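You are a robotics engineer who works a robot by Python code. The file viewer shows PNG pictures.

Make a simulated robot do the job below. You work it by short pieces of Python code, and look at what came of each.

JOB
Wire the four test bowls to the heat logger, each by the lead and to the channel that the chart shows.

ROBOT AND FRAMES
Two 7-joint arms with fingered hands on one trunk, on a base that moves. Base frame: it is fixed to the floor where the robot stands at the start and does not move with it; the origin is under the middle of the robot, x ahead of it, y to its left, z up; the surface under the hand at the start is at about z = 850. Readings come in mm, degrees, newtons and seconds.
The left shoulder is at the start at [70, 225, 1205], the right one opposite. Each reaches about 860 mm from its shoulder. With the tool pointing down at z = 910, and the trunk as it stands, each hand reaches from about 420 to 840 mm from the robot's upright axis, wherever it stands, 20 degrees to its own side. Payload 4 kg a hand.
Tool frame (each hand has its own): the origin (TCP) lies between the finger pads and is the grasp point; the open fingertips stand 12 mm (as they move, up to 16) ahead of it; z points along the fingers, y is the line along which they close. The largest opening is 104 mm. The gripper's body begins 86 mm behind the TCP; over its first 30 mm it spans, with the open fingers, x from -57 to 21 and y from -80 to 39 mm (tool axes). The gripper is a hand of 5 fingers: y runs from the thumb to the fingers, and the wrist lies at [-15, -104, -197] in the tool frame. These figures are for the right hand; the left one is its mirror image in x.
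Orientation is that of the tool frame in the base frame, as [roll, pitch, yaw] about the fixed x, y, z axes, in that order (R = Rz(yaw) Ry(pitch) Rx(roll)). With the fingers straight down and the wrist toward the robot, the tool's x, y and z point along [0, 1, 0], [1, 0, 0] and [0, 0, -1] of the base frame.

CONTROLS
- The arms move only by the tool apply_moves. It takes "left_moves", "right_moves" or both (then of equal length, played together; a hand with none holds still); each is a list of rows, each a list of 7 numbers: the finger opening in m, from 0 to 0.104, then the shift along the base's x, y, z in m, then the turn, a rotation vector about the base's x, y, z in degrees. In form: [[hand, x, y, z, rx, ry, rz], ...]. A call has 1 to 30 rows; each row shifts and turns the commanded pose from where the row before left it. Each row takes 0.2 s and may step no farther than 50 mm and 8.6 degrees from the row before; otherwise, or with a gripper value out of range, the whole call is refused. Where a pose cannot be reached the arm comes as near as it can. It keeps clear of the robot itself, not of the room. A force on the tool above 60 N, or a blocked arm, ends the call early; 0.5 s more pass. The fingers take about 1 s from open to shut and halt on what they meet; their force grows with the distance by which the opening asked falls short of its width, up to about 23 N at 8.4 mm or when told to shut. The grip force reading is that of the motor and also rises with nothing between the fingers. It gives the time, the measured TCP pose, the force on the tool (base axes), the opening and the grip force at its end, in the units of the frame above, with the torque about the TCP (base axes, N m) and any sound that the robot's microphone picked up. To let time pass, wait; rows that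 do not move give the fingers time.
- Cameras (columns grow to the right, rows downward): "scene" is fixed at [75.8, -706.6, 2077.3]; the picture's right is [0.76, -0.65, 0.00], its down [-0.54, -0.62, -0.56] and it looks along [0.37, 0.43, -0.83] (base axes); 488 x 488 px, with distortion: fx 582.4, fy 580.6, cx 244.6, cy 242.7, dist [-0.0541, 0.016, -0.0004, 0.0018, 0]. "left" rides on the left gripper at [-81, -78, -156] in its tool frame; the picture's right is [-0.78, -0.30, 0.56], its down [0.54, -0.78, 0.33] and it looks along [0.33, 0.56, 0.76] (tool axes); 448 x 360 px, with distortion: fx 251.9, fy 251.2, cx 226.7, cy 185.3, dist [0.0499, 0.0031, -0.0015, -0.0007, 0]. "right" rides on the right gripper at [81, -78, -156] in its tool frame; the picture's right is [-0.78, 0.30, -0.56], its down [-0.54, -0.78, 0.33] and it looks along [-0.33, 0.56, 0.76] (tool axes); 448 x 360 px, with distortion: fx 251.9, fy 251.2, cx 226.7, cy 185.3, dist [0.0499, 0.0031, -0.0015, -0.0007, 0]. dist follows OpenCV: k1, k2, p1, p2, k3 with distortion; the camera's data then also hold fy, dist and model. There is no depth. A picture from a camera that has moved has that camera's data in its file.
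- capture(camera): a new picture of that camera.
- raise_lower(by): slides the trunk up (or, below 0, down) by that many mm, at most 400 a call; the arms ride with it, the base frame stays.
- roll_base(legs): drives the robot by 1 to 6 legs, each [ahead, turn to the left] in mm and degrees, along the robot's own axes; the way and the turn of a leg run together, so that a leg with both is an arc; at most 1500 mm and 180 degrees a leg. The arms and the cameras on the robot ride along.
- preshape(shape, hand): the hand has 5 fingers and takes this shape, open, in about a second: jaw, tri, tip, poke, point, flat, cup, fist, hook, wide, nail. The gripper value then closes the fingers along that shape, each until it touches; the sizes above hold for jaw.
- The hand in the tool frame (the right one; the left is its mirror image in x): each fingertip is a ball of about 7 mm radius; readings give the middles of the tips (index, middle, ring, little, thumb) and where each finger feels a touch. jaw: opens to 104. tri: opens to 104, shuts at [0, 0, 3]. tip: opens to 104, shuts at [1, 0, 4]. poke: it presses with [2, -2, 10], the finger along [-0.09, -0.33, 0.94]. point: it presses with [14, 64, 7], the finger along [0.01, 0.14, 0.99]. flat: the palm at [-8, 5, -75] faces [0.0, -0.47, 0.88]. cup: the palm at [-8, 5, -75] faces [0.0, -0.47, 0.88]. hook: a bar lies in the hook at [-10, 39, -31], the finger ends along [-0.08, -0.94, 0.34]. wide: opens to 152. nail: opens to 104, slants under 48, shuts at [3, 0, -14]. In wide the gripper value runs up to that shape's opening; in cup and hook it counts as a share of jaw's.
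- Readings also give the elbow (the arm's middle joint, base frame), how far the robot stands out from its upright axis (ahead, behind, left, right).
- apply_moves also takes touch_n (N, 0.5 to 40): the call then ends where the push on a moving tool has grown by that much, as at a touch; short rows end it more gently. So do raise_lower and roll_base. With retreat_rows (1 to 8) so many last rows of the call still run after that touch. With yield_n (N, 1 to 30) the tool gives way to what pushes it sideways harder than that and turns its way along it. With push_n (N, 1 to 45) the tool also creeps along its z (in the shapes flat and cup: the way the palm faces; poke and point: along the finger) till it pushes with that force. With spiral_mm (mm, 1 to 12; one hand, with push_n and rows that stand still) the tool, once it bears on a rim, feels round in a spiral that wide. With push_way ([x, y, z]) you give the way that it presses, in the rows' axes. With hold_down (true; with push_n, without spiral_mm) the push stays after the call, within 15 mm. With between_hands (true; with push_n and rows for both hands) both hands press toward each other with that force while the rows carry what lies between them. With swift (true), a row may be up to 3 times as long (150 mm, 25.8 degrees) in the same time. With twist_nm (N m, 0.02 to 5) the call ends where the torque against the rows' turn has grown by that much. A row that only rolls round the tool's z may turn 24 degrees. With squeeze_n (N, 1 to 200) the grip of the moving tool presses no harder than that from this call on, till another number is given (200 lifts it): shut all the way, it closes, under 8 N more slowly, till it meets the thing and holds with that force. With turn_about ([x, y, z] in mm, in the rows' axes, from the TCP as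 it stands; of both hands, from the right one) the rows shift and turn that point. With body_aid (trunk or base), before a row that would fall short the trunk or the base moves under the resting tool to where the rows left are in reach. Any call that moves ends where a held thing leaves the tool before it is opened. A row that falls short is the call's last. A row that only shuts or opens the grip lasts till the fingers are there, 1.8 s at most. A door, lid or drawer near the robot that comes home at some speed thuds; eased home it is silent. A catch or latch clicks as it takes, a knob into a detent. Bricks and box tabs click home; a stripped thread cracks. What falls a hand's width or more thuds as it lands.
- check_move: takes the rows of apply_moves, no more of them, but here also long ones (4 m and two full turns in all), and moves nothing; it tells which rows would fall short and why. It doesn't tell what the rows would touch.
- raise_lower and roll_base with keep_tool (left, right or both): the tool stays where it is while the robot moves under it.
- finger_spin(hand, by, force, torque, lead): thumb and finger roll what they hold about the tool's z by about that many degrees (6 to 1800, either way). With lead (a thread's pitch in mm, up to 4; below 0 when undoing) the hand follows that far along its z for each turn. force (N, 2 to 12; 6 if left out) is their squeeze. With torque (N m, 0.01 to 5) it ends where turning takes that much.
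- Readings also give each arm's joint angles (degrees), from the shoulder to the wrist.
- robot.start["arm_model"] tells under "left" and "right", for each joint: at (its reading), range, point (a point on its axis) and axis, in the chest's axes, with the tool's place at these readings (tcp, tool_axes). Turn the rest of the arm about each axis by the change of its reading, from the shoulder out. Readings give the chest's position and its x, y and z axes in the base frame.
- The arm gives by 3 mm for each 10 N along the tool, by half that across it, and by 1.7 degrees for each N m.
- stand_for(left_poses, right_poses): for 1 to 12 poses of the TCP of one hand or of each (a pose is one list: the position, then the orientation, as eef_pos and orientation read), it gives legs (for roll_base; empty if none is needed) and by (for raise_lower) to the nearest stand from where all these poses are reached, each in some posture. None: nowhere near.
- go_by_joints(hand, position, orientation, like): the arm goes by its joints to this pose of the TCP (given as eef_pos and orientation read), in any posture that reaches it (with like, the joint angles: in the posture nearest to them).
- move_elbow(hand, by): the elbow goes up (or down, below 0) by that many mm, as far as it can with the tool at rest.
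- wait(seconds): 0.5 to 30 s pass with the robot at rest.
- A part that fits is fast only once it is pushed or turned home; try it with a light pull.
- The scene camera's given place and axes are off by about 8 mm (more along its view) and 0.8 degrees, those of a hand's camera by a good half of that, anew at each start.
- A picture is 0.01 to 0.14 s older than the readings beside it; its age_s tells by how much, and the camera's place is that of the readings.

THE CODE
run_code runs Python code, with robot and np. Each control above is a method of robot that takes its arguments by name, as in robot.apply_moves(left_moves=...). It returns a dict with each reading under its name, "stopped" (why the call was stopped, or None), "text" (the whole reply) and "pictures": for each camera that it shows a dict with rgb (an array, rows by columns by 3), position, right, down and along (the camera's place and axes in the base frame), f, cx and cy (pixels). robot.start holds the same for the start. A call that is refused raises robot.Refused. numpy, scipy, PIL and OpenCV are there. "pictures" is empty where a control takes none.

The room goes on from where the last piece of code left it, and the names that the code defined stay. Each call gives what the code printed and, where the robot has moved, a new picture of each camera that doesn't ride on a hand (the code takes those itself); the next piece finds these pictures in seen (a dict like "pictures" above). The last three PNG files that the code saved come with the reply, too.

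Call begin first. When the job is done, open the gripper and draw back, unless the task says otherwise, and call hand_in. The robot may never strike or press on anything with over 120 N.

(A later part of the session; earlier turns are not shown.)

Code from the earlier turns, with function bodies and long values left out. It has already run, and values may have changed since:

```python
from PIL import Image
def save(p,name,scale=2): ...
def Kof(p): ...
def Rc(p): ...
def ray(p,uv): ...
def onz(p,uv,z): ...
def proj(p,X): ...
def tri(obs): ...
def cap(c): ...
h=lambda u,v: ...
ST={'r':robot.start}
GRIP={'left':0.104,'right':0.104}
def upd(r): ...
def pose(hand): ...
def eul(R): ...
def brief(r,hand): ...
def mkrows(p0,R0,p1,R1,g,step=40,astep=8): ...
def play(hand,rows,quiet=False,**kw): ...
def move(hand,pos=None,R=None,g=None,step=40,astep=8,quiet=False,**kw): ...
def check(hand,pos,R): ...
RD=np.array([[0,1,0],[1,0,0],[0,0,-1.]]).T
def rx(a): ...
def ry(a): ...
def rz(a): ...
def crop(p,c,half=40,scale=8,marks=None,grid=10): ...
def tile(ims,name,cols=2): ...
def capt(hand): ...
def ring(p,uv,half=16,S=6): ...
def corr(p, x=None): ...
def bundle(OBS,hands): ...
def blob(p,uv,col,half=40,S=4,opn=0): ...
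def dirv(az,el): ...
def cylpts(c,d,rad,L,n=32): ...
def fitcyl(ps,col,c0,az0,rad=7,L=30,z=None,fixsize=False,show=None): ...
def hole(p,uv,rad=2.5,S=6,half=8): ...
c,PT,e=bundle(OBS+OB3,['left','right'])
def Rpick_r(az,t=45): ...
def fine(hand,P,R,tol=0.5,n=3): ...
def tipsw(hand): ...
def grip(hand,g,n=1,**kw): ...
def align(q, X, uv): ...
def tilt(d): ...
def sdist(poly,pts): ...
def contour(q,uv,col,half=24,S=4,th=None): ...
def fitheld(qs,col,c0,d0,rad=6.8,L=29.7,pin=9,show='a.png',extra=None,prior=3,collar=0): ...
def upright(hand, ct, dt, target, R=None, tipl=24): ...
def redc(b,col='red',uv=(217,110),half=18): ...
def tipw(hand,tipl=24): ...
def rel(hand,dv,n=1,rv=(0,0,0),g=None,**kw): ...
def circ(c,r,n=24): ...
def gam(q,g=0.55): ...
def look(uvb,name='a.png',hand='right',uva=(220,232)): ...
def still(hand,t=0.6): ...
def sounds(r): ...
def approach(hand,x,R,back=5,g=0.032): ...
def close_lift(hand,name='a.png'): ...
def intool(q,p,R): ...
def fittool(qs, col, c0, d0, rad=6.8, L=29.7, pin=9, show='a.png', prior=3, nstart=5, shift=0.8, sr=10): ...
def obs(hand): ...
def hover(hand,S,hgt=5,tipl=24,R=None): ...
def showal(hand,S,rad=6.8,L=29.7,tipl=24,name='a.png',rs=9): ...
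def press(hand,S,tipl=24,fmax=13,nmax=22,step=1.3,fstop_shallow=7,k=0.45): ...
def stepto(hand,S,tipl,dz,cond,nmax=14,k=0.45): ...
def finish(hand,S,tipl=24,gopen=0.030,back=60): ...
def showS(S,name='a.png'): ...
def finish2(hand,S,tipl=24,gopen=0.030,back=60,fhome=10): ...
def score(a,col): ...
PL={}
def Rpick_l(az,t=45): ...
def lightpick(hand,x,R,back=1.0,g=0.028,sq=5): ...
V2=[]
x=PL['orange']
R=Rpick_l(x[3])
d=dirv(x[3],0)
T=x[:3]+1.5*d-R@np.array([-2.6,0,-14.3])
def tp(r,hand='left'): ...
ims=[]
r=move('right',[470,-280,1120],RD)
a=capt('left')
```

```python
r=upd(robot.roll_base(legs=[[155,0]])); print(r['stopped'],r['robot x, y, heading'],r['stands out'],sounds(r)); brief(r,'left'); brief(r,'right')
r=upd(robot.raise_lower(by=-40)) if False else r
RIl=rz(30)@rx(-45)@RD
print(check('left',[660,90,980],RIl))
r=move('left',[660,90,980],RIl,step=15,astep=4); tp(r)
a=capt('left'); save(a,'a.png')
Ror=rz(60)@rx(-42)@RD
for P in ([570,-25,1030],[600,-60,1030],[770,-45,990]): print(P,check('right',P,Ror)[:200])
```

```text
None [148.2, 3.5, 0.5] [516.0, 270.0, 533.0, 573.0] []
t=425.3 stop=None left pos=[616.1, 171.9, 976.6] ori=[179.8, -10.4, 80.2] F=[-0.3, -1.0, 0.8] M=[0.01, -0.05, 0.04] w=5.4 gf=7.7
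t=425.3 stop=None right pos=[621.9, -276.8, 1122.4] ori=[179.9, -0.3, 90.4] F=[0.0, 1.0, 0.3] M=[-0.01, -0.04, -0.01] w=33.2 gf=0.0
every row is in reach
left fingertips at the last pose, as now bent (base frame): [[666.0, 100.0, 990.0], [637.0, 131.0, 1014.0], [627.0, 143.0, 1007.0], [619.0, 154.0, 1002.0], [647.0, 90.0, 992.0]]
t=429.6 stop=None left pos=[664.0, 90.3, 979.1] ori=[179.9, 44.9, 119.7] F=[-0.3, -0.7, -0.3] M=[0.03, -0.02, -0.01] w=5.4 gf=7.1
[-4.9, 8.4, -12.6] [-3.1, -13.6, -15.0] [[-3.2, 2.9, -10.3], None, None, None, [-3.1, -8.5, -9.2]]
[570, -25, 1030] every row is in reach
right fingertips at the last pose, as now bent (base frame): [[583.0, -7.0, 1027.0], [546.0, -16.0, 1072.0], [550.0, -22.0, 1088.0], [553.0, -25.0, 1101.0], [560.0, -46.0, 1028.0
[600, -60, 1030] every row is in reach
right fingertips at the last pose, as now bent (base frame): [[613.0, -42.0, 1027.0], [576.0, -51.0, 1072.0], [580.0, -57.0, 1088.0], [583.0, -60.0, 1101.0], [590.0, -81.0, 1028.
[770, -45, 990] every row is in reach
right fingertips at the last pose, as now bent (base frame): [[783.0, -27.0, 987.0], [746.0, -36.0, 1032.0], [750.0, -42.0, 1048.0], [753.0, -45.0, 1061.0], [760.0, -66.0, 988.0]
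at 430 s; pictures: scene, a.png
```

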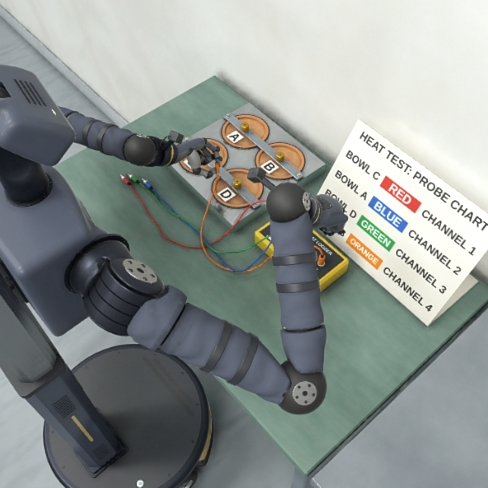

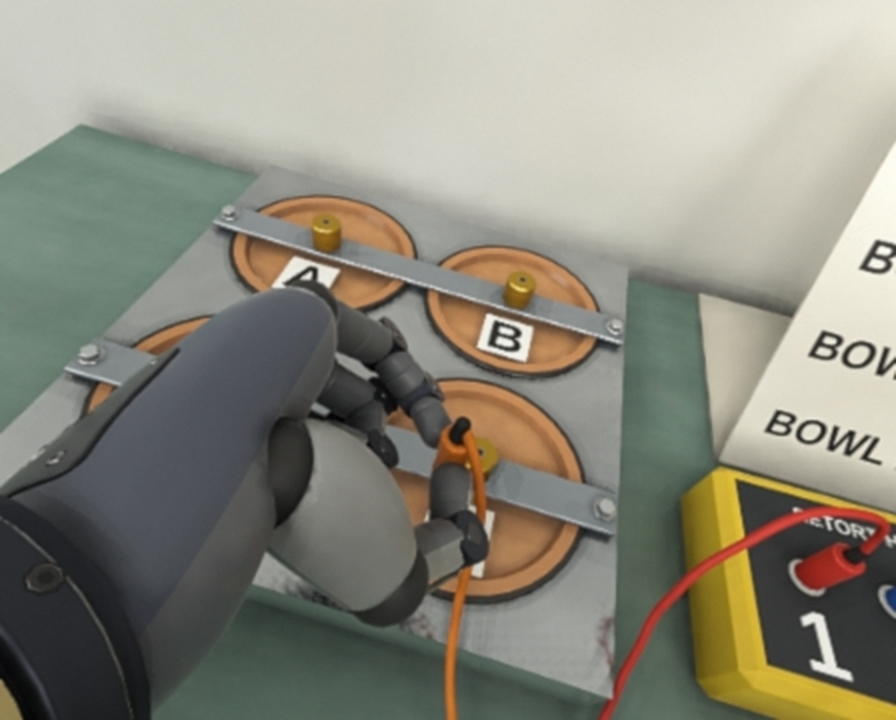

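```python
LB=[a]
for P in ([730,40,985],[800,50,985],[835,95,965]):
    r=move('left',P,RIl,step=12); tp(r); upd(robot.wait(seconds=0.5)); LB.append(capt('left'))
    if r['stopped']: break
ims=[]
for q in LB:
    for n in 'AB':
        uv=proj(corr(q),PT[n]); ims.append(crop(q,uv,14,8,marks=[uv],grid=5))
tile(ims,'b.png',4); save(LB[-1],'a.png')
```

```text
t=431.4 stop=None left pos=[727.9, 39.5, 984.8] ori=[-179.6, 45.1, 120.4] F=[0.6, 0.5, -0.5] M=[0.04, 0.01, -0.01] w=5.4 gf=7.4
[-4.9, 8.4, -12.6] [-3.1, -13.6, -15.0] [[-3.0, 3.1, -9.6], None, None, None, [-2.5, -8.1, -9.9]]
t=433.7 stop=None left pos=[801.9, 51.3, 981.4] ori=[179.8, 45.2, 119.9] F=[-0.6, 0.1, -0.5] M=[0.0, 0.02, 0.03] w=5.4 gf=7.5
[-4.9, 8.4, -12.6] [-3.1, -13.6, -15.0] [[-2.8, 3.4, -10.6], None, None, None, [-2.4, -7.3, -9.6]]
t=435.7 stop=None left pos=[835.1, 95.8, 967.8] ori=[179.6, 45.2, 119.3] F=[0.7, 1.6, 0.3] M=[0.02, 0.0, -0.01] w=5.4 gf=7.5
[-4.9, 8.4, -12.6] [-3.1, -13.6, -15.0] [[-3.5, 2.8, -9.7], None, None, None, [-3.6, -8.4, -9.9]]
at 436 s; pictures: scene, b.png, a.png
```

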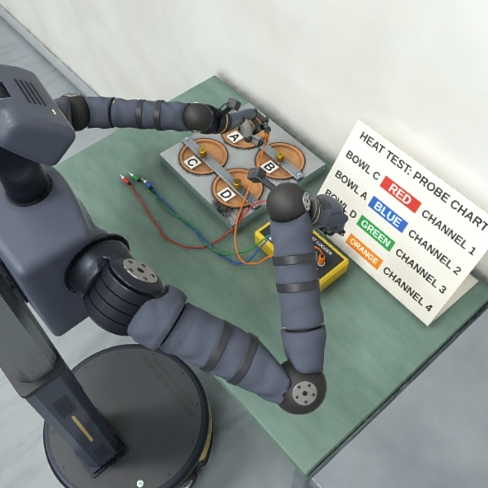

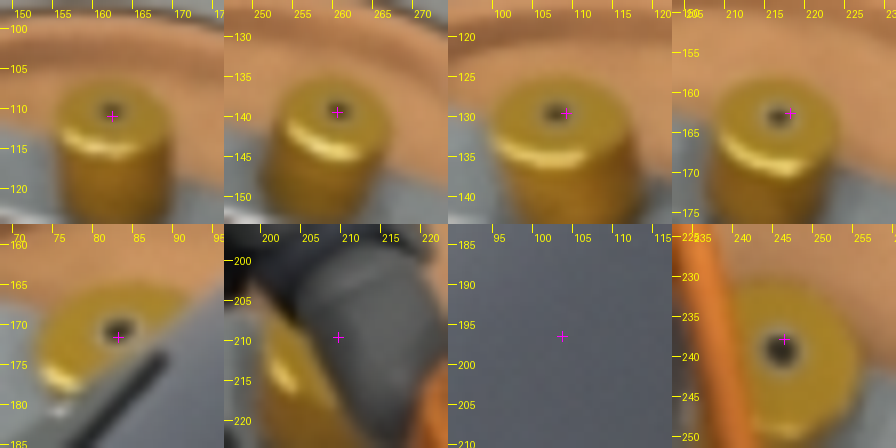

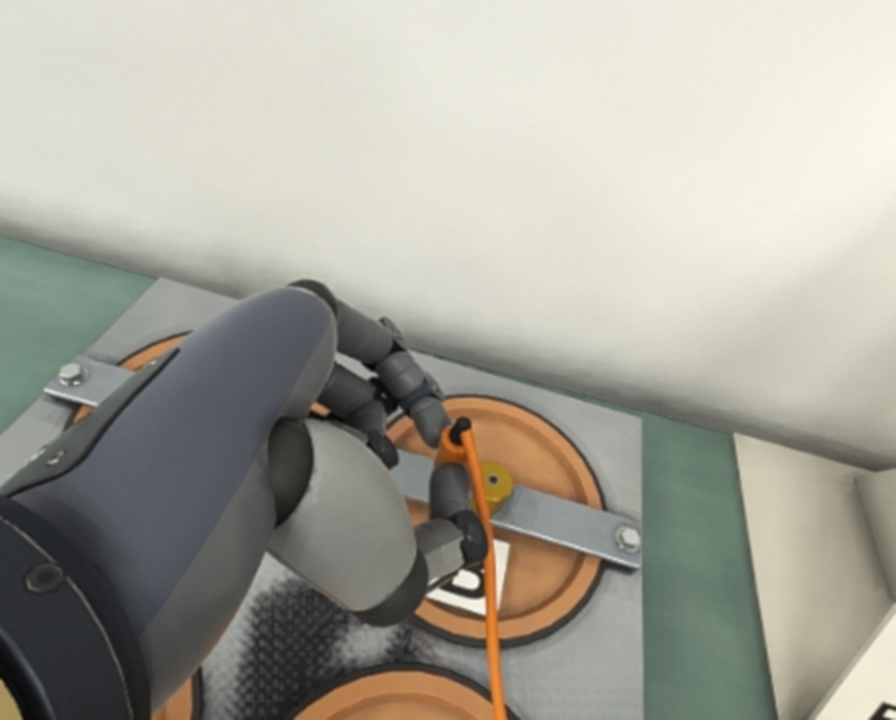

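```python
r=move('right',[650,-150,1090],rz(45)@rx(-30)@RD,g=0.02,step=25,astep=6)
r=move('right',[780,-55,1005],Ror,step=20,astep=6)
print(r['right_joint angles'],r['right_elbow'])
r=move('left',[858,68,958],RIl,step=10)
qa2,qb2=obs('left')
tile([Image.fromarray(q['rgb']).resize((672,540),Image.BICUBIC) for q in (qa2,qb2)],'b.png')
c0=np.array([-3.5,-2.5,-9.5]);d0=np.array([.707,0,.707])
tile([crop(gam(q,.7),proj(q,c0+d0*10),30,9,marks=proj(q,[c0,c0+d0*33])) for q in (qa2,qb2)],'a.png')
```

```text
t=438.4 stop=None right pos=[648.6, -150.7, 1091.1] ori=[-179.7, 30.0, 135.0] F=[-0.2, 0.2, -0.2] M=[0.0, 0.04, 0.03] w=19.2 gf=0.1
t=440.9 stop=None right pos=[780.6, -56.4, 1005.0] ori=[179.5, 42.0, 149.6] F=[0.4, 0.5, 0.0] M=[-0.02, -0.03, -0.01] w=19.2 gf=0.0
[53.5, 26.0, -61.5, 102.0, 20.8, -66.8, -7.5] [472.5, -350.0, 1091.2]
t=442.2 stop=None left pos=[856.1, 68.2, 959.1] ori=[179.9, 44.8, 119.9] F=[-0.2, -0.8, -0.9] M=[0.0, 0.01, 0.02] w=5.4 gf=6.9
at 443 s; pictures: scene, b.png, a.png
```

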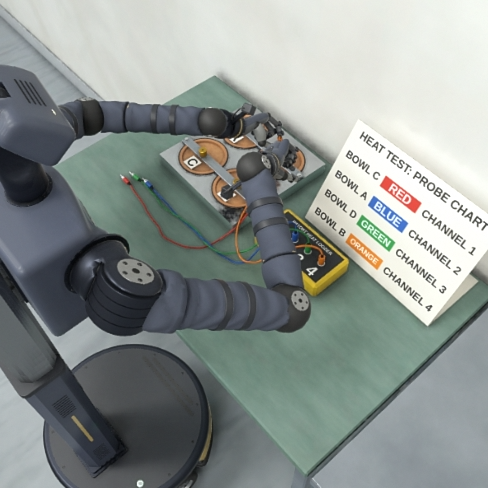

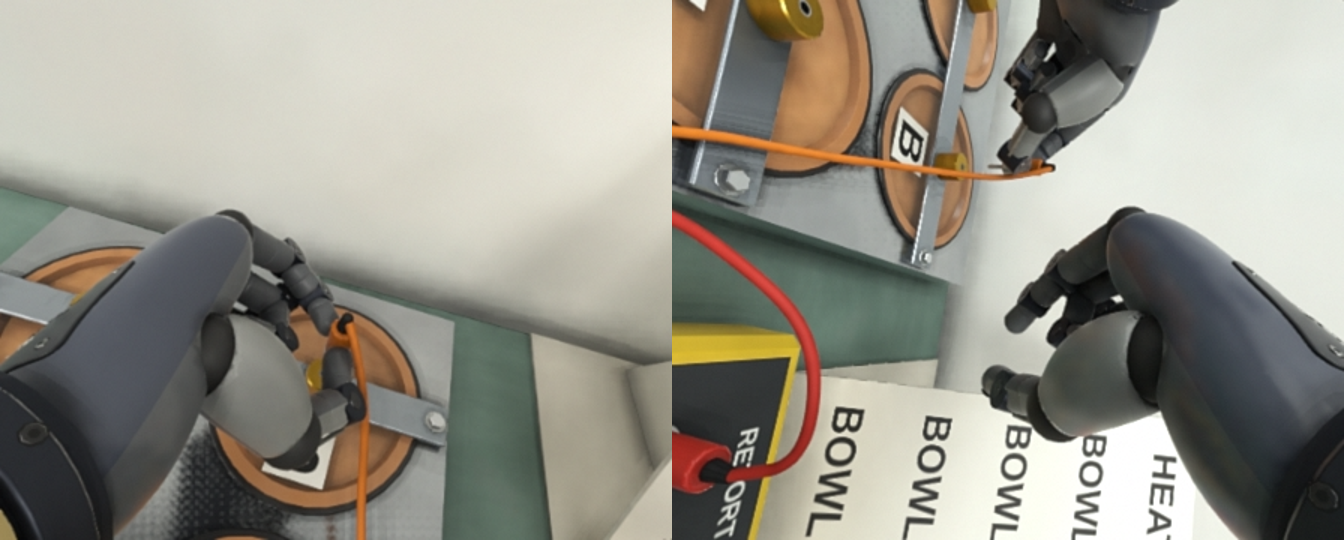

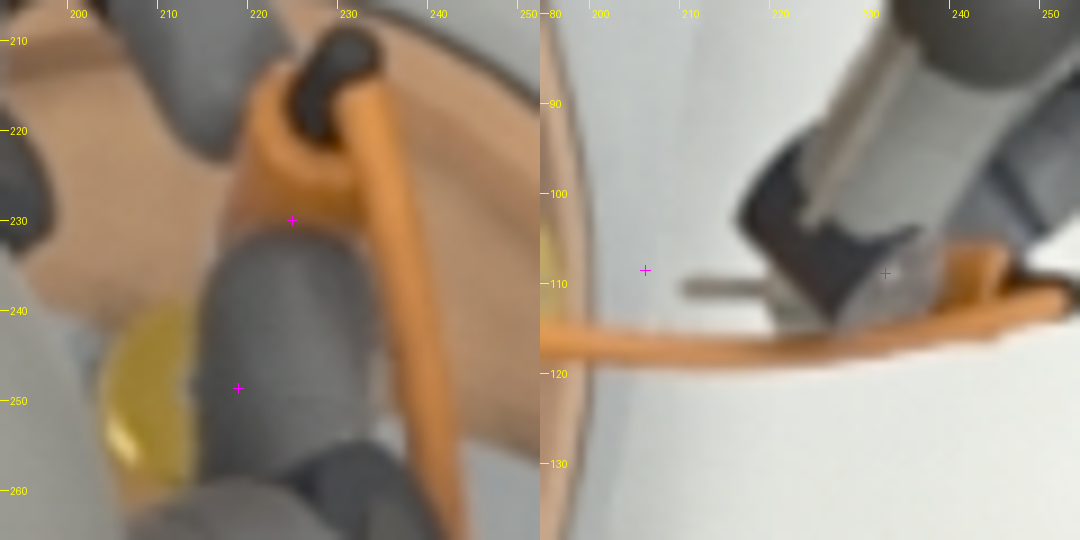

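```python
def about(hand,ctool,X,R):  # TCP pose that puts tool point ctool at X
    return np.array(X)-R@np.array(ctool)
p,R=pose('left'); Xc=p+R@c0
QB=[qb2];QA=[qa2]
for psi,dx in ((62,0),(-2,-25)):
    Rn=rz(psi)@rx(-45)@RD; P=about('left',c0,Xc+[dx,0,0],Rn); t=check('left',P,Rn); print(psi,t[:150])
    if t.startswith('every'):
        r=move('left',P,Rn,step=10,astep=4); tp(r); qa,qb=obs('left'); QA.append(qa); QB.append(qb)
tile([crop(gam(q,.7),proj(q,c0+d0*8),26,9,marks=None) for q in QB]+[crop(gam(q,.7),proj(q,c0-d0*8),26,9) for q in QA],'a.png',len(QB))
```

```text
62 every row is in reach
left fingertips at the last pose, as now bent (base frame): [[856.0, 81.0, 970.0], [815.0, 91.0, 994.0], [800.0, 96.0, 986.0], [
t=445.2 stop=None left pos=[858.5, 69.6, 957.8] ori=[-179.6, 45.3, 152.7] F=[-0.8, -0.1, -0.2] M=[0.0, -0.01, -0.01] w=5.4 gf=7.3
[-4.9, 8.4, -12.6] [-3.1, -13.6, -15.0] [[-3.8, 2.6, -9.4], None, None, None, [-3.6, -8.0, -9.7]]
-2 every row is in reach
left fingertips at the last pose, as now bent (base frame): [[838.0, 73.0, 972.0], [830.0, 114.0, 996.0], [827.0, 131.0, 988.0],
t=449.6 stop=None left pos=[830.4, 66.0, 959.9] ori=[179.7, 45.0, 87.5] F=[0.5, 0.1, 0.3] M=[0.02, 0.0, -0.01] w=5.4 gf=6.9
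[-4.9, 8.4, -12.6] [-3.1, -13.6, -15.0] [[-3.5, 3.3, -9.6], None, None, None, [-2.1, -8.1, -10.0]]
at 450 s; pictures: scene, a.png
```

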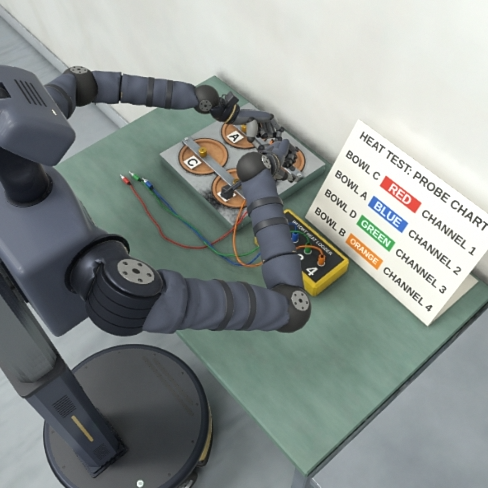

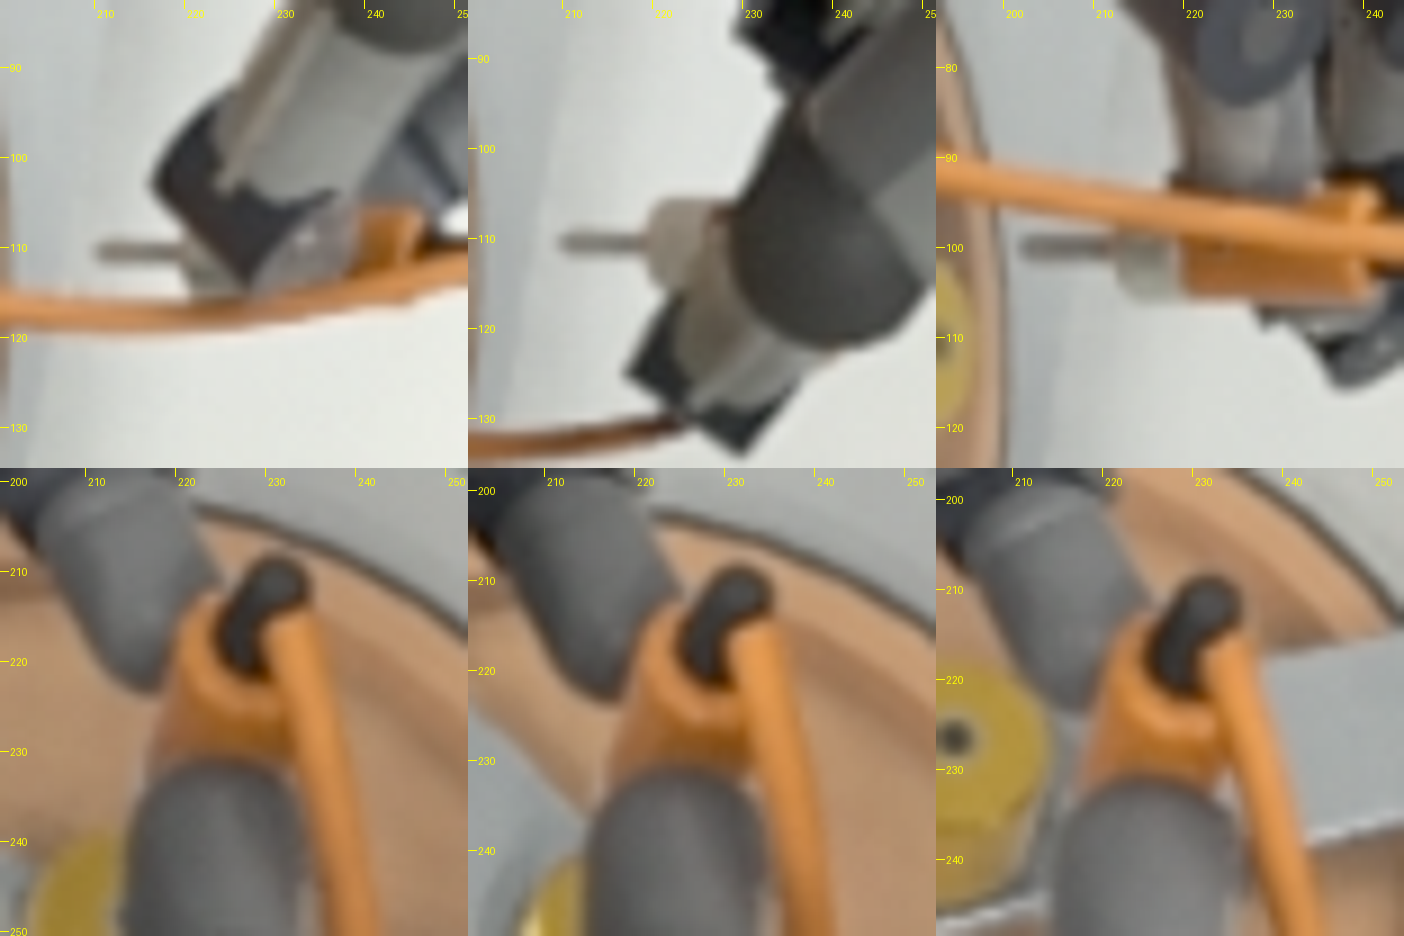

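```python
b=corr(capt('right')); uvB=proj(b,PT['B']); hb=hole(b,uvB,rad=3); print(uvB,hb)
a=corr(capt('left')); uvA=proj(a,PT['B']); ha=hole(a,uvA,rad=3); print(uvA,ha,onz(a,ha,PT['B'][2]))
tile([crop(gam(b,.8),uvB,14,12,marks=[hb],grid=5),crop(a,uvA,14,12,marks=[ha],grid=5)],'a.png')
off=uvB-hb
tipT=tri([(q,np.array(uv)+off) for q,uv in zip(QB,[(210.3,110.4),(209.8,110.4),(202.0,99.8)])]); print(tipT)
backT=tri([(QB[2],np.array((240,99.7))+off),(QB[0],np.array((245,110.8))+off),(QA[0],(228.3,217.8))]); print(backT)
v=tipT[0]-backT[0]; print(np.linalg.norm(v),np.round(v/np.linalg.norm(v),3).tolist())
```

```text
[193.3 110.9] [193.1 110.8]
[202.5 224.5] [203.6 226.6] [862.1  72.3 911.3]
(array([15.1, -2.1, 11.4]), [array([-0.1, -0.6]), array([0.2, 0.3]), array([-0.2,  0.3])])
(array([-14.3,  -0.9, -18.6]), [array([-0.2,  0.5]), array([ 0.2, -1. ]), array([0.9, 0.3])])
42.04697403445913 [0.701, -0.027, 0.712]
at 450 s; pictures: a.png
```

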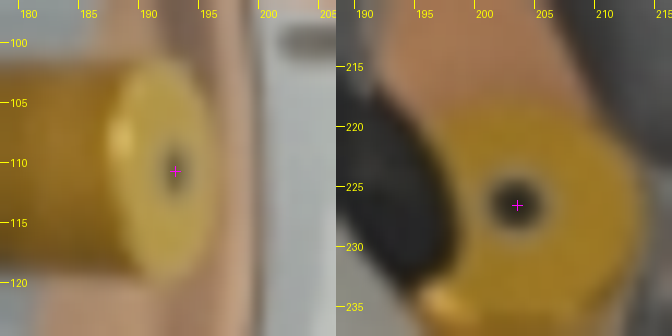

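```python
ob=[(corr(q),hole(q,proj(corr(q),PT['B']),rad=2.5)) for q in (LB[0],LB[1],LB[3])]+[(a,ha),(b,hb)]
XB,e_=tri(ob); print(XB,e_,[onz(q,uv,911.5) for q,uv in ob])
SB=np.array([863.0,72.6,911.5])
dt=v/np.linalg.norm(v); TL=31.3; ct=tipT[0]-dt*TL
hover('left',SB,4,tipl=TL,R=rz(25)@rx(-45)@RD)
a,b=showal('left',SB,rad=5.8,L=21.4,tipl=TL)
```

```text
[862.1  72.8 912.7] [array([-0.4,  0.5]), array([0.9, 0.1]), array([0.2, 0.2]), array([-0.3, -0.5]), array([ 0.3, -0.8])] [array([864.8,  72.3, 911.5]), array([862.8,  74.1, 911.5]), array([862.8,  72.9, 911.5]), array([862. ,  72.4, 911.5]), array([863.8,  72.6, 911.5])]
tip-S [-1.4  2.2  3.4] tilt [0.2 0. ] ori [177.5  44.6 113.1]
at 455 s; pictures: scene, a.png
```

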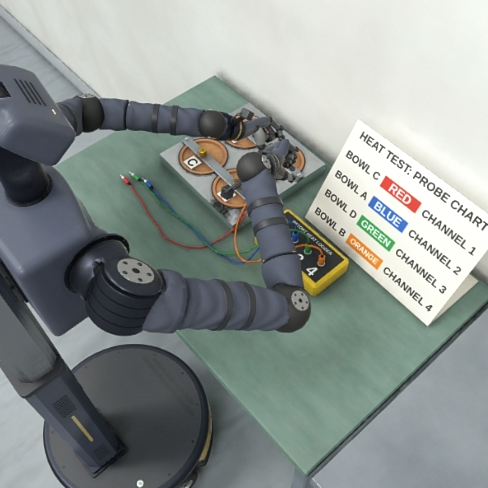

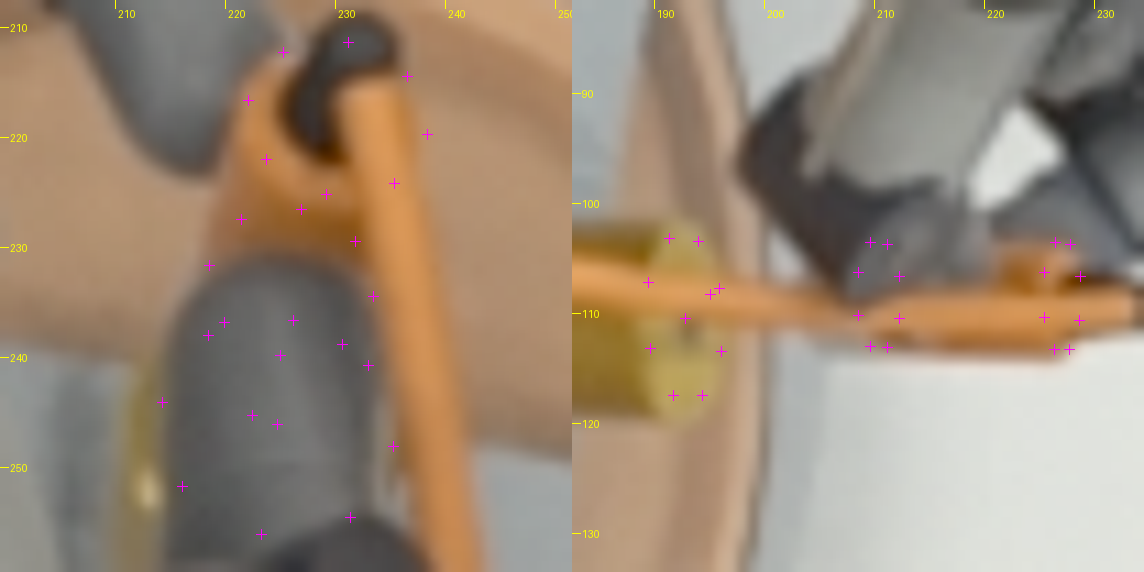

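```python
hover('left',SB,4,tipl=TL,R=rz(34)@rx(-45)@RD)
def showp(S,name='a.png',half=16,scale=17):
    p,R=pose('left'); b=corr(capt('right')); a=corr(capt('left')); t=tipw('left',TL)
    tile([crop(gam(b,.8),proj(b,S+[0,0,7]),half,scale,marks=proj(b,[t,S]),grid=5),crop(gam(a,.7),(222,232),28,int(half*scale/28))],name); print('tip-S',t-S); return a,b
a,b=showp(SB)
```

```text
tip-S [ 0.  -1.3  3.7] tilt [-0.1  0.1] ori [177.9  44.4 122.5]
tip-S [ 0.  -1.3  3.7]
at 458 s; pictures: scene, a.png
```

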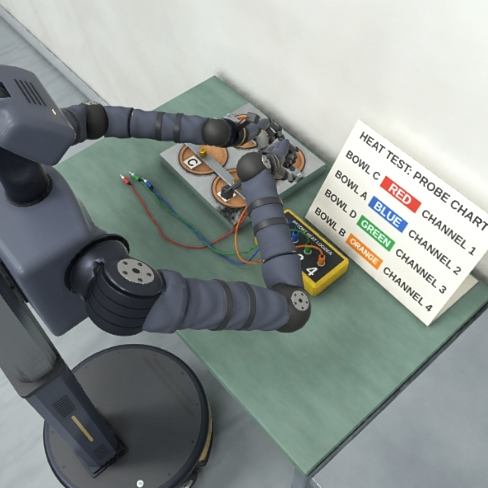

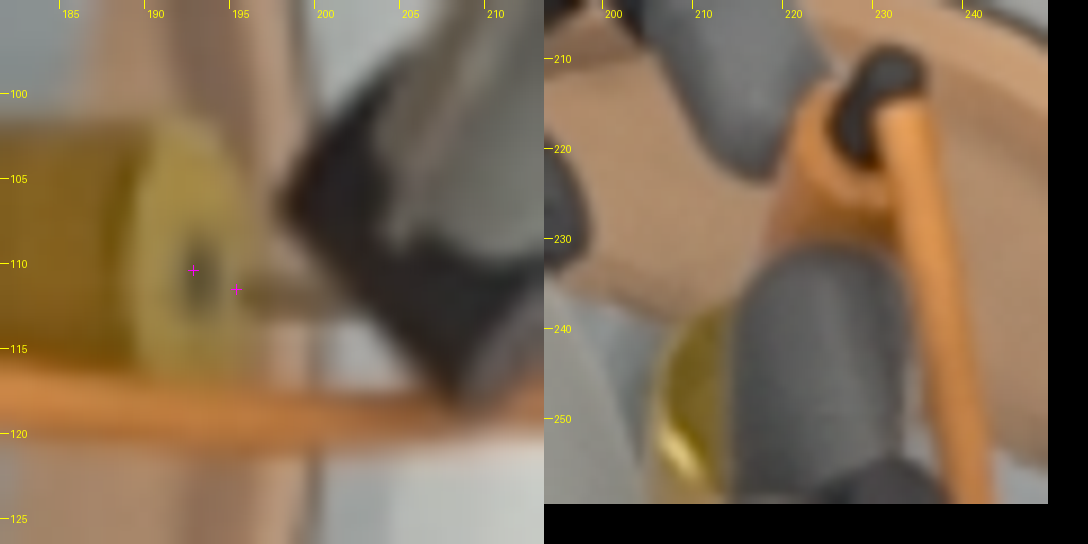

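```python
rel('left',[-0.4,1.3,-1.5],1,quiet=True); upd(robot.wait(seconds=0.5))
a,b=showp(SB,'b.png')
snap=press('left',SB,TL,fmax=2.5,nmax=7,step=1.0,fstop_shallow=2)
a,b=showp(SB)
```

```text
tip-S [0.6 1.3 3.2]
0 tip [-0.4  0.4  1.9] F [ 0.1 -0.1  0.7] w 5.4 gf 7.5 []
1 tip [-0.5  0.5  1.3] F [ 1.5 -0.2  0.8] w 5.4 gf 7.1 []
2 tip [ 0.2  1.3 -0.3] F [-0.9 -0.8  0.5] w 5.0 gf 7.1 []
3 tip [-1.5  2.6 -1.4] F [-0.3 -1.   2.4] w 5.0 gf 7.2 []
shallow
tip-S [-1.5  2.6 -1.4]
at 463 s; pictures: scene, b.png, a.png
```

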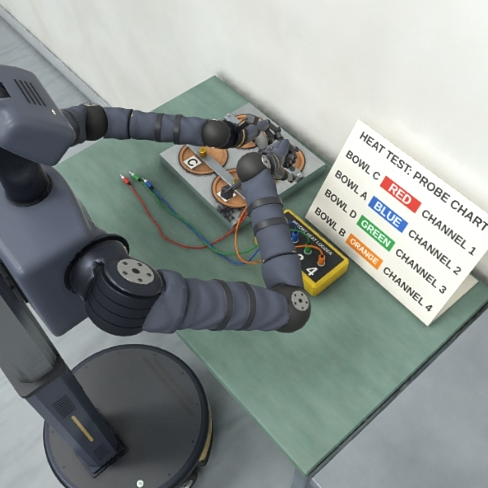

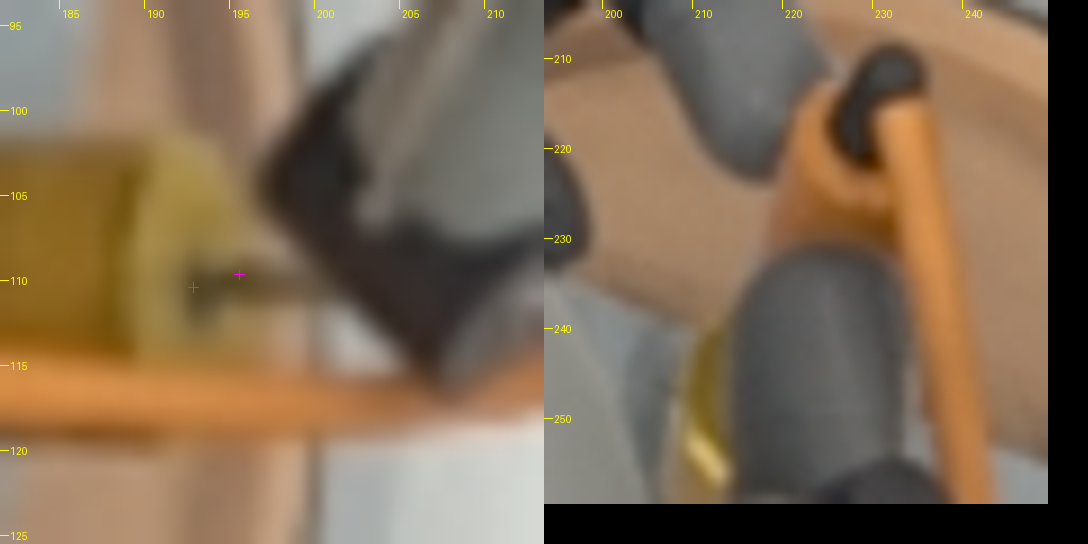

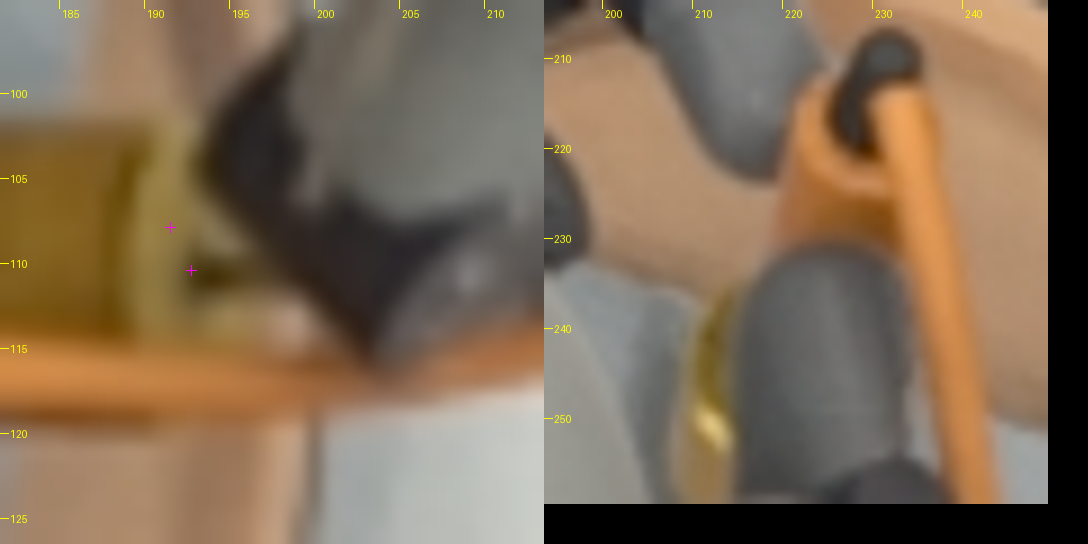

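```python
rel('left',[0.8,-1.6,-0.3],1,quiet=True); still('left',0.5)
snap=press('left',SB,TL,fmax=4.8,nmax=7,step=1.0,fstop_shallow=4.5); tp(ST['r'])
a,b=showp(SB)
```

```text
t=464.2 stop=None left pos=[866.3, 71.7, 929.2] ori=[177.9, 44.4, 122.5] F=[-1.3, 0.1, -0.6] M=[0.03, -0.01, 0.02] w=5.0 gf=7.2
0 tip [ 0.1 -0.2 -2.5] F [0.7 0.6 3. ] w 3.6 gf 16.3 []
1 tip [-1.7  0.3 -4.2] F [-2.2 -1.2  1.9] w 3.0 gf 15.7 []
2 tip [-2.   0.3 -4.2] F [-1.2  0.2  3.8] w 3.0 gf 16.3 []
3 tip [-0.9 -0.2 -3.2] F [-1.  -0.4  4.2] w 2.7 gf 16.1 []
4 tip [-1.  -0.1 -3.4] F [-0.1 -0.2  5.7] w 2.7 gf 16.3 []
[-6.2, 8.1, -11.4] [-2.8, -12.8, -15.1] [[-3.4, 3.5, -6.7], None, None, None, [-1.5, -8.6, -7.9]]
tip-S [-1.  -0.1 -3.4]
at 469 s; pictures: scene, a.png
```

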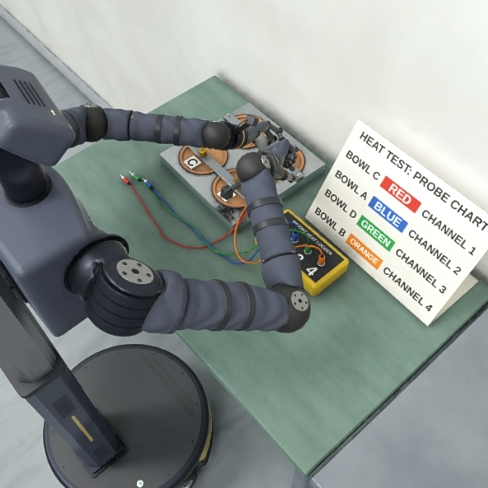

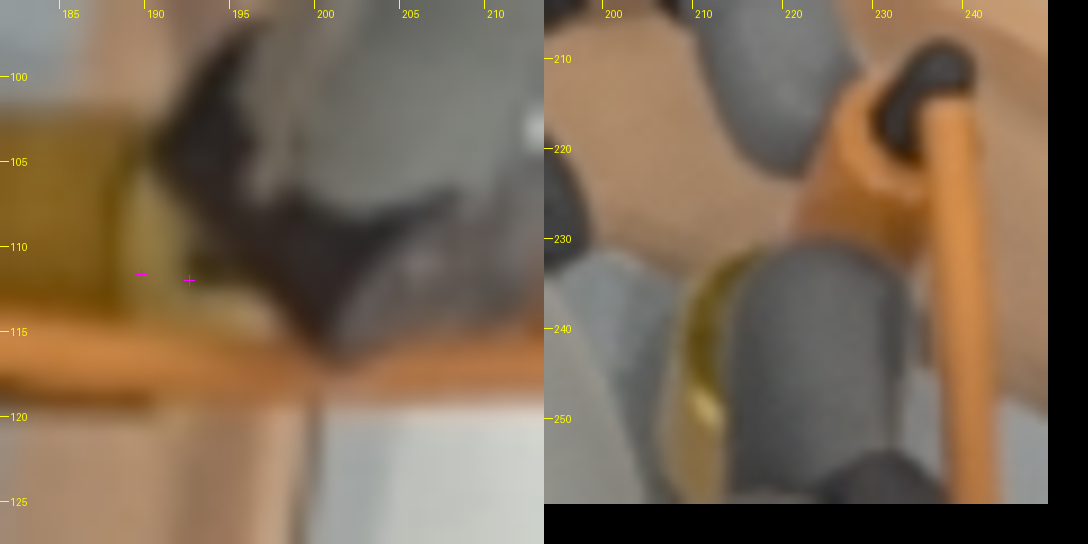

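```python
print(onz(a,(233.5,216.5),950.5)-SB)
tile([crop(gam(b,.8),(210,110),28,10,marks=proj(b,[SB,SB+[0,0,39],SB+[0,0,49]])),crop(gam(a,.7),(226,228),28,10,marks=proj(a,[SB,SB+[0,0,39],SB+[0,0,49]]))],'a.png')
print(tipsw('left')[[0,4]]-SB)
```

```text
[ 1.3 -2.9 39. ]
[[  6.2   5.8  28.1]
 [-13.9  -1.8  27.7]]
at 469 s; pictures: a.png
```

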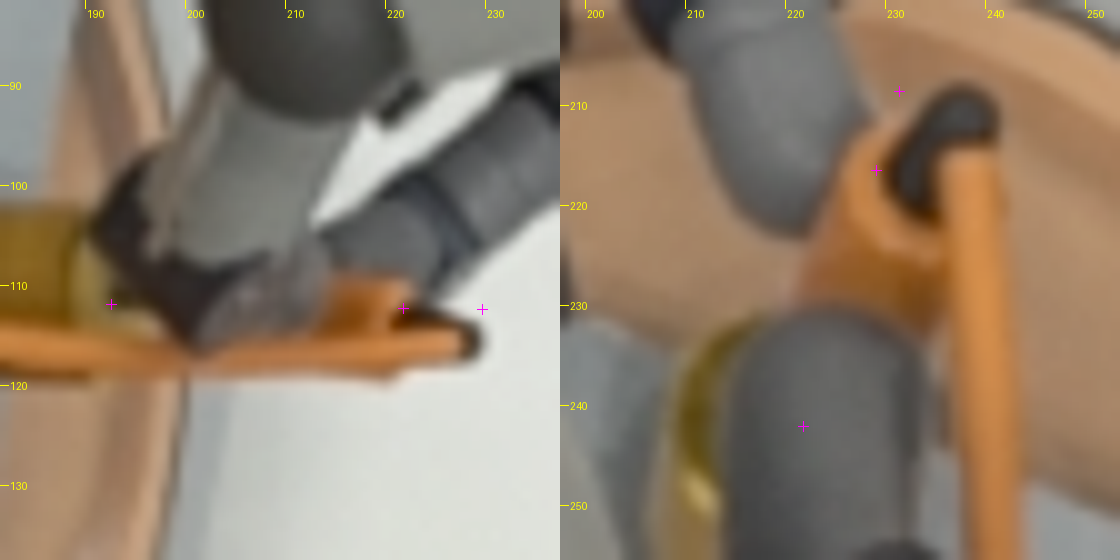

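```python
def pv(name='a.png',S=None,ims=None):
    S=SB if S is None else S
    b=corr(capt('right')); a=corr(capt('left'))
    o=[crop(gam(b,.8),proj(b,S+[0,0,20]),28,8,marks=proj(b,[S,S+[0,0,30],S+[0,0,42]])),crop(gam(a,.7),(226,228),28,8,marks=proj(a,[S,S+[0,0,39]]))]
    if ims is None: tile(o,name)
    else: ims+=o
    return a,b
ims=[]
rel('left',[-0.8,1.8,1.5],2,quiet=True); F=still('left',0.6); pv(ims=ims)
for i in range(4):
    if F[2]<0.7: break
    rel('left',[0,0,1.0],1,quiet=True); F=still('left',0.6)
pv(ims=ims); tile(ims,'a.png'); print(tipw('left',TL)-SB); tp(ST['r'])
```

```text
t=470.1 stop=None left pos=[863.6, 72.1, 925.5] ori=[177.9, 44.7, 122.7] F=[-1.3, -1.0, 3.3] M=[-0.04, 0.02, 0.02] w=3.1 gf=16.2
t=471.1 stop=None left pos=[863.8, 72.3, 925.6] ori=[178.0, 44.5, 122.6] F=[-1.4, -0.7, 1.2] M=[-0.05, 0.06, 0.0] w=3.0 gf=16.6
t=472.1 stop=None left pos=[865.5, 71.2, 927.1] ori=[178.0, 44.5, 122.6] F=[0.0, -0.5, 1.6] M=[0.02, -0.01, -0.02] w=2.1 gf=7.3
t=474.3 stop=None left pos=[865.7, 71.8, 928.5] ori=[177.9, 44.5, 122.7] F=[-0.8, 1.2, 0.4] M=[0.0, -0.02, -0.05] w=0.8 gf=7.0
[-0.2  0.6 -1.8]
[-4.0, 8.1, -12.7] [-1.6, -12.0, -14.2] [[-4.7, 2.5, -6.2], None, None, None, [-4.6, -8.1, -6.9]]
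at 474 s; pictures: scene, a.png
```

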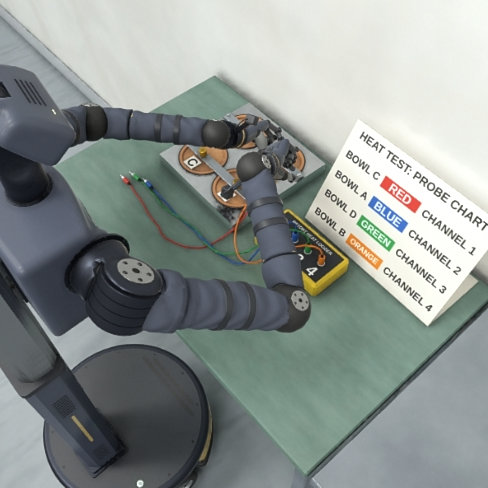

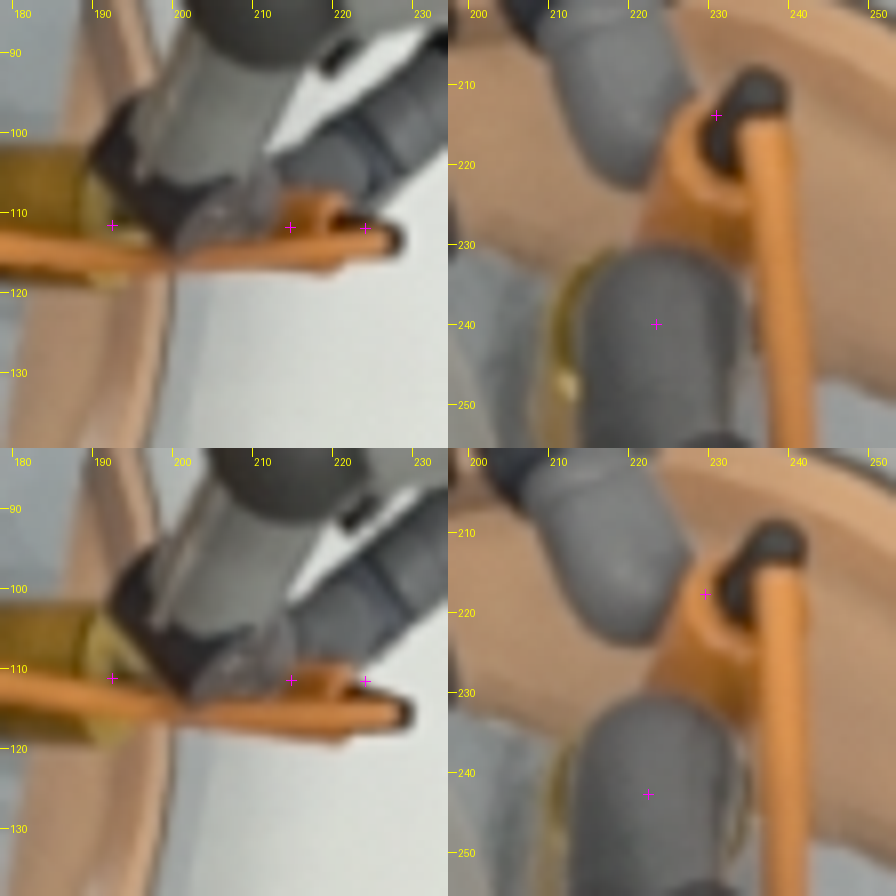

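```python
ims=[]
rel('left',[-0.8,1.4,-2.0],2,quiet=True); F=still('left',0.5)
if F[2]<2.5: rel('left',[0,0.3,-1.2],1,quiet=True); F=still('left',0.5)
pv(ims=ims)
r=grip('left',0.015,2); print(sounds(r)); tp(r)
a,b=pv(ims=ims); tile(ims,'a.png'); print(tipsw('left')[[0,4]]-SB)
```

```text
t=475.8 stop=None left pos=[862.2, 74.0, 928.4] ori=[177.9, 44.6, 122.7] F=[0.4, 0.7, 2.2] M=[0.03, 0.02, 0.01] w=1.7 gf=11.0
t=477.0 stop=None left pos=[863.6, 74.3, 927.9] ori=[177.9, 44.6, 122.7] F=[0.2, 0.0, 1.9] M=[-0.01, 0.0, 0.03] w=1.0 gf=16.2
t=478.1 stop=None left pos=[864.3, 72.2, 925.7] ori=[177.9, 44.6, 122.6] F=[0.4, 0.8, 0.7] M=[-0.01, -0.02, 0.02] w=15.9 gf=0.0
[]
[-3.0, 16.0, -12.6] [-3.2, -14.3, -15.8] None
[[ 10.5  14.   25.7]
 [-15.8  -1.3  27.3]]
at 478 s; pictures: scene, a.png
```

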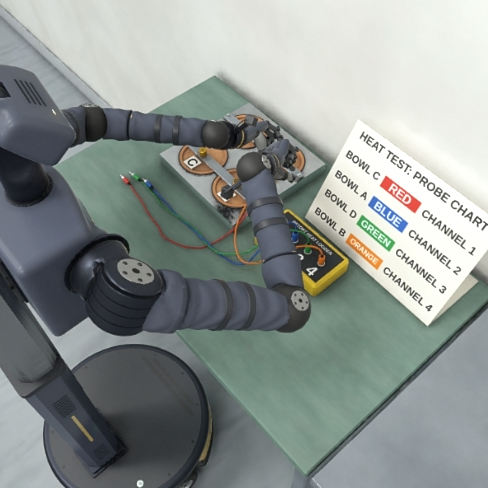

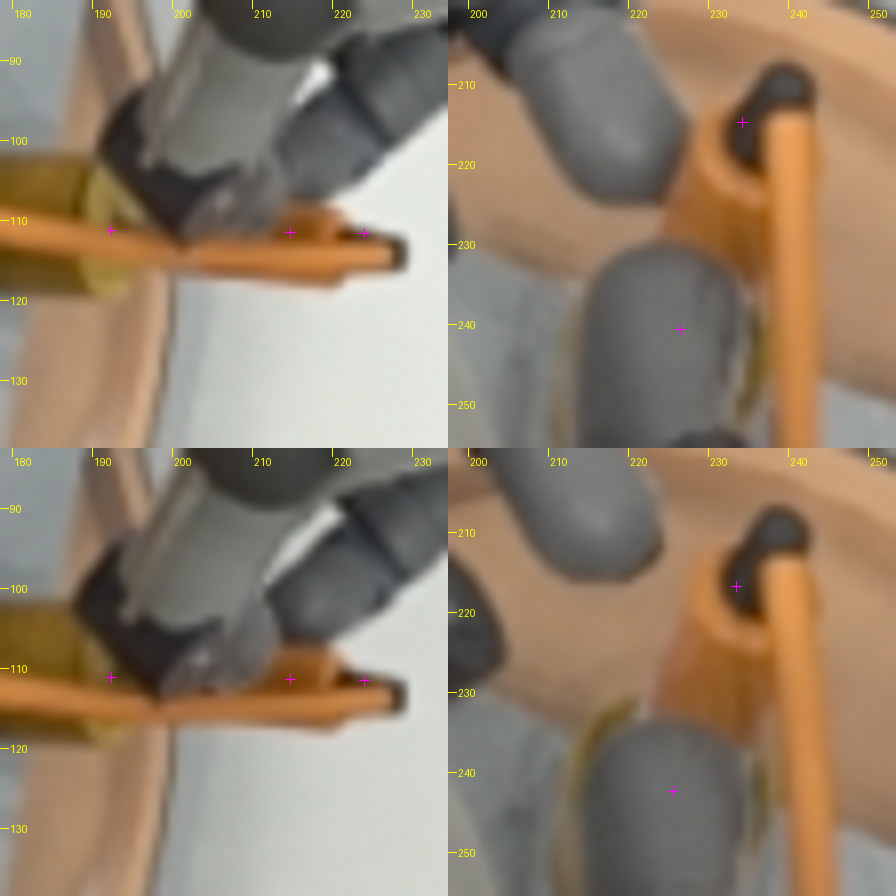

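```python
ims=[]
rel('left',[2.8,-6.4,0.3],4,quiet=True); F=still('left',0.5); print(tipsw('left')[[0,4]]-SB,tipsw('left')[[0,4]].mean(0)-SB)
a,b=pv(ims=ims); tile(ims,'a.png')
p,R=pose('left'); print(proj(a,tipsw('left')[[0,4]]),proj(a,SB+[0,0,27]))
```

```text
t=480.5 stop=None left pos=[866.3, 67.2, 925.5] ori=[177.9, 44.6, 122.6] F=[-0.5, -0.5, 0.2] M=[-0.02, 0.02, 0.0] w=15.9 gf=0.1
[[ 12.5   9.   25.5]
 [-13.8  -6.3  27.1]] [-0.6  1.3 26.3]
[[214.5 207.6]
 [223.6 242.4]] [220.9 223.5]
at 481 s; pictures: scene, a.png
```

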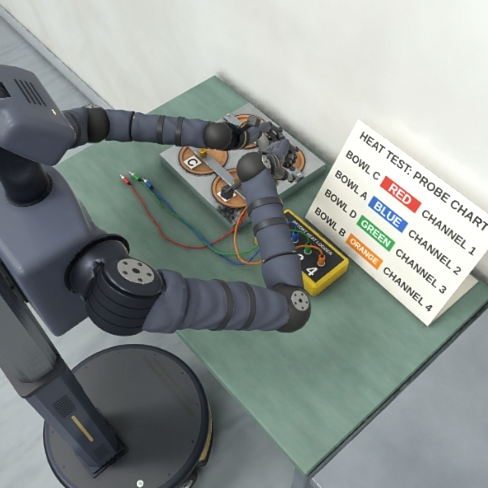

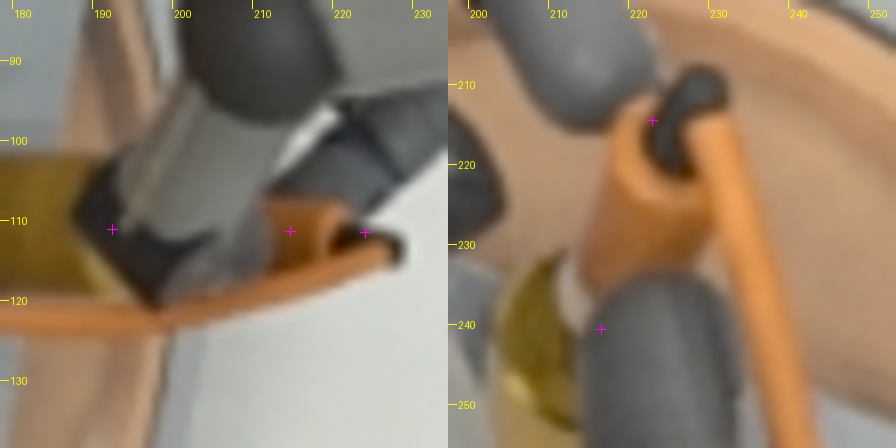

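```python
ims=[]
rel('left',[0.8,-1.4,0],1,quiet=True); F=still('left',0.5); print(tipsw('left')[[0,4]].mean(0)-SB)
r=grip('left',0.0,3,squeeze_n=16); tp(r); F=still('left',0.6)
a,b=pv(ims=ims)
p,R=pose('left'); tipT_=R.T@(SB+[0,0,-4]-p); ct=tipT_-dt*TL
snap=press('left',SB,TL,fmax=8,nmax=8,step=1.2,fstop_shallow=9); tp(ST['r'])
a,b=pv(ims=ims); tile(ims,'a.png')
```

```text
t=481.7 stop=None left pos=[867.0, 65.9, 927.0] ori=[177.9, 44.6, 122.6] F=[0.8, -0.4, 0.8] M=[0.0, 0.0, -0.01] w=15.9 gf=0.1
[ 0.1  0.  27.8]
t=483.2 stop=None left pos=[864.7, 64.6, 923.6] ori=[178.2, 44.4, 122.9] F=[-3.8, -1.0, 0.1] M=[-0.07, 0.05, 0.07] w=5.4 gf=16.3
[-11.2, 6.6, -13.5] [-2.0, -12.3, -16.0] [[-9.0, 2.7, -14.6], None, None, None, [-1.8, -7.4, -12.8]]
t=483.8 stop=None left pos=[866.9, 64.9, 925.8] ori=[178.0, 44.5, 122.7] F=[-1.1, -1.5, 0.4] M=[-0.06, 0.07, -0.01] w=3.9 gf=15.7
0 tip [ 0.3  0.2 -4.5] F [-1.7 -1.1  2. ] w 3.9 gf 15.8 []
1 tip [ 0.6  0.8 -5.3] F [ 1.2 -1.3  2.4] w 3.9 gf 15.9 []
2 tip [ 0.3 -0.3 -5.1] F [-0.3 -1.5  5.3] w 4.0 gf 16.1 []
3 tip [ 0.1 -0.5 -5.4] F [-1.  -0.4  5.6] w 4.4 gf 15.8 []
4 tip [ 0.3 -0.5 -5.6] F [ 0.2 -1.   7.5] w 4.6 gf 15.8 []
5 tip [-0.4 -0.7 -4.8] F [-0.8 -0.2  8.2] w 4.6 gf 15.7 []
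[-6.4, 7.6, -12.4] [-2.4, -11.3, -16.6] [[-4.5, 3.2, -12.8], None, None, None, [-1.5, -6.7, -12.9]]
at 489 s; pictures: scene, a.png
```

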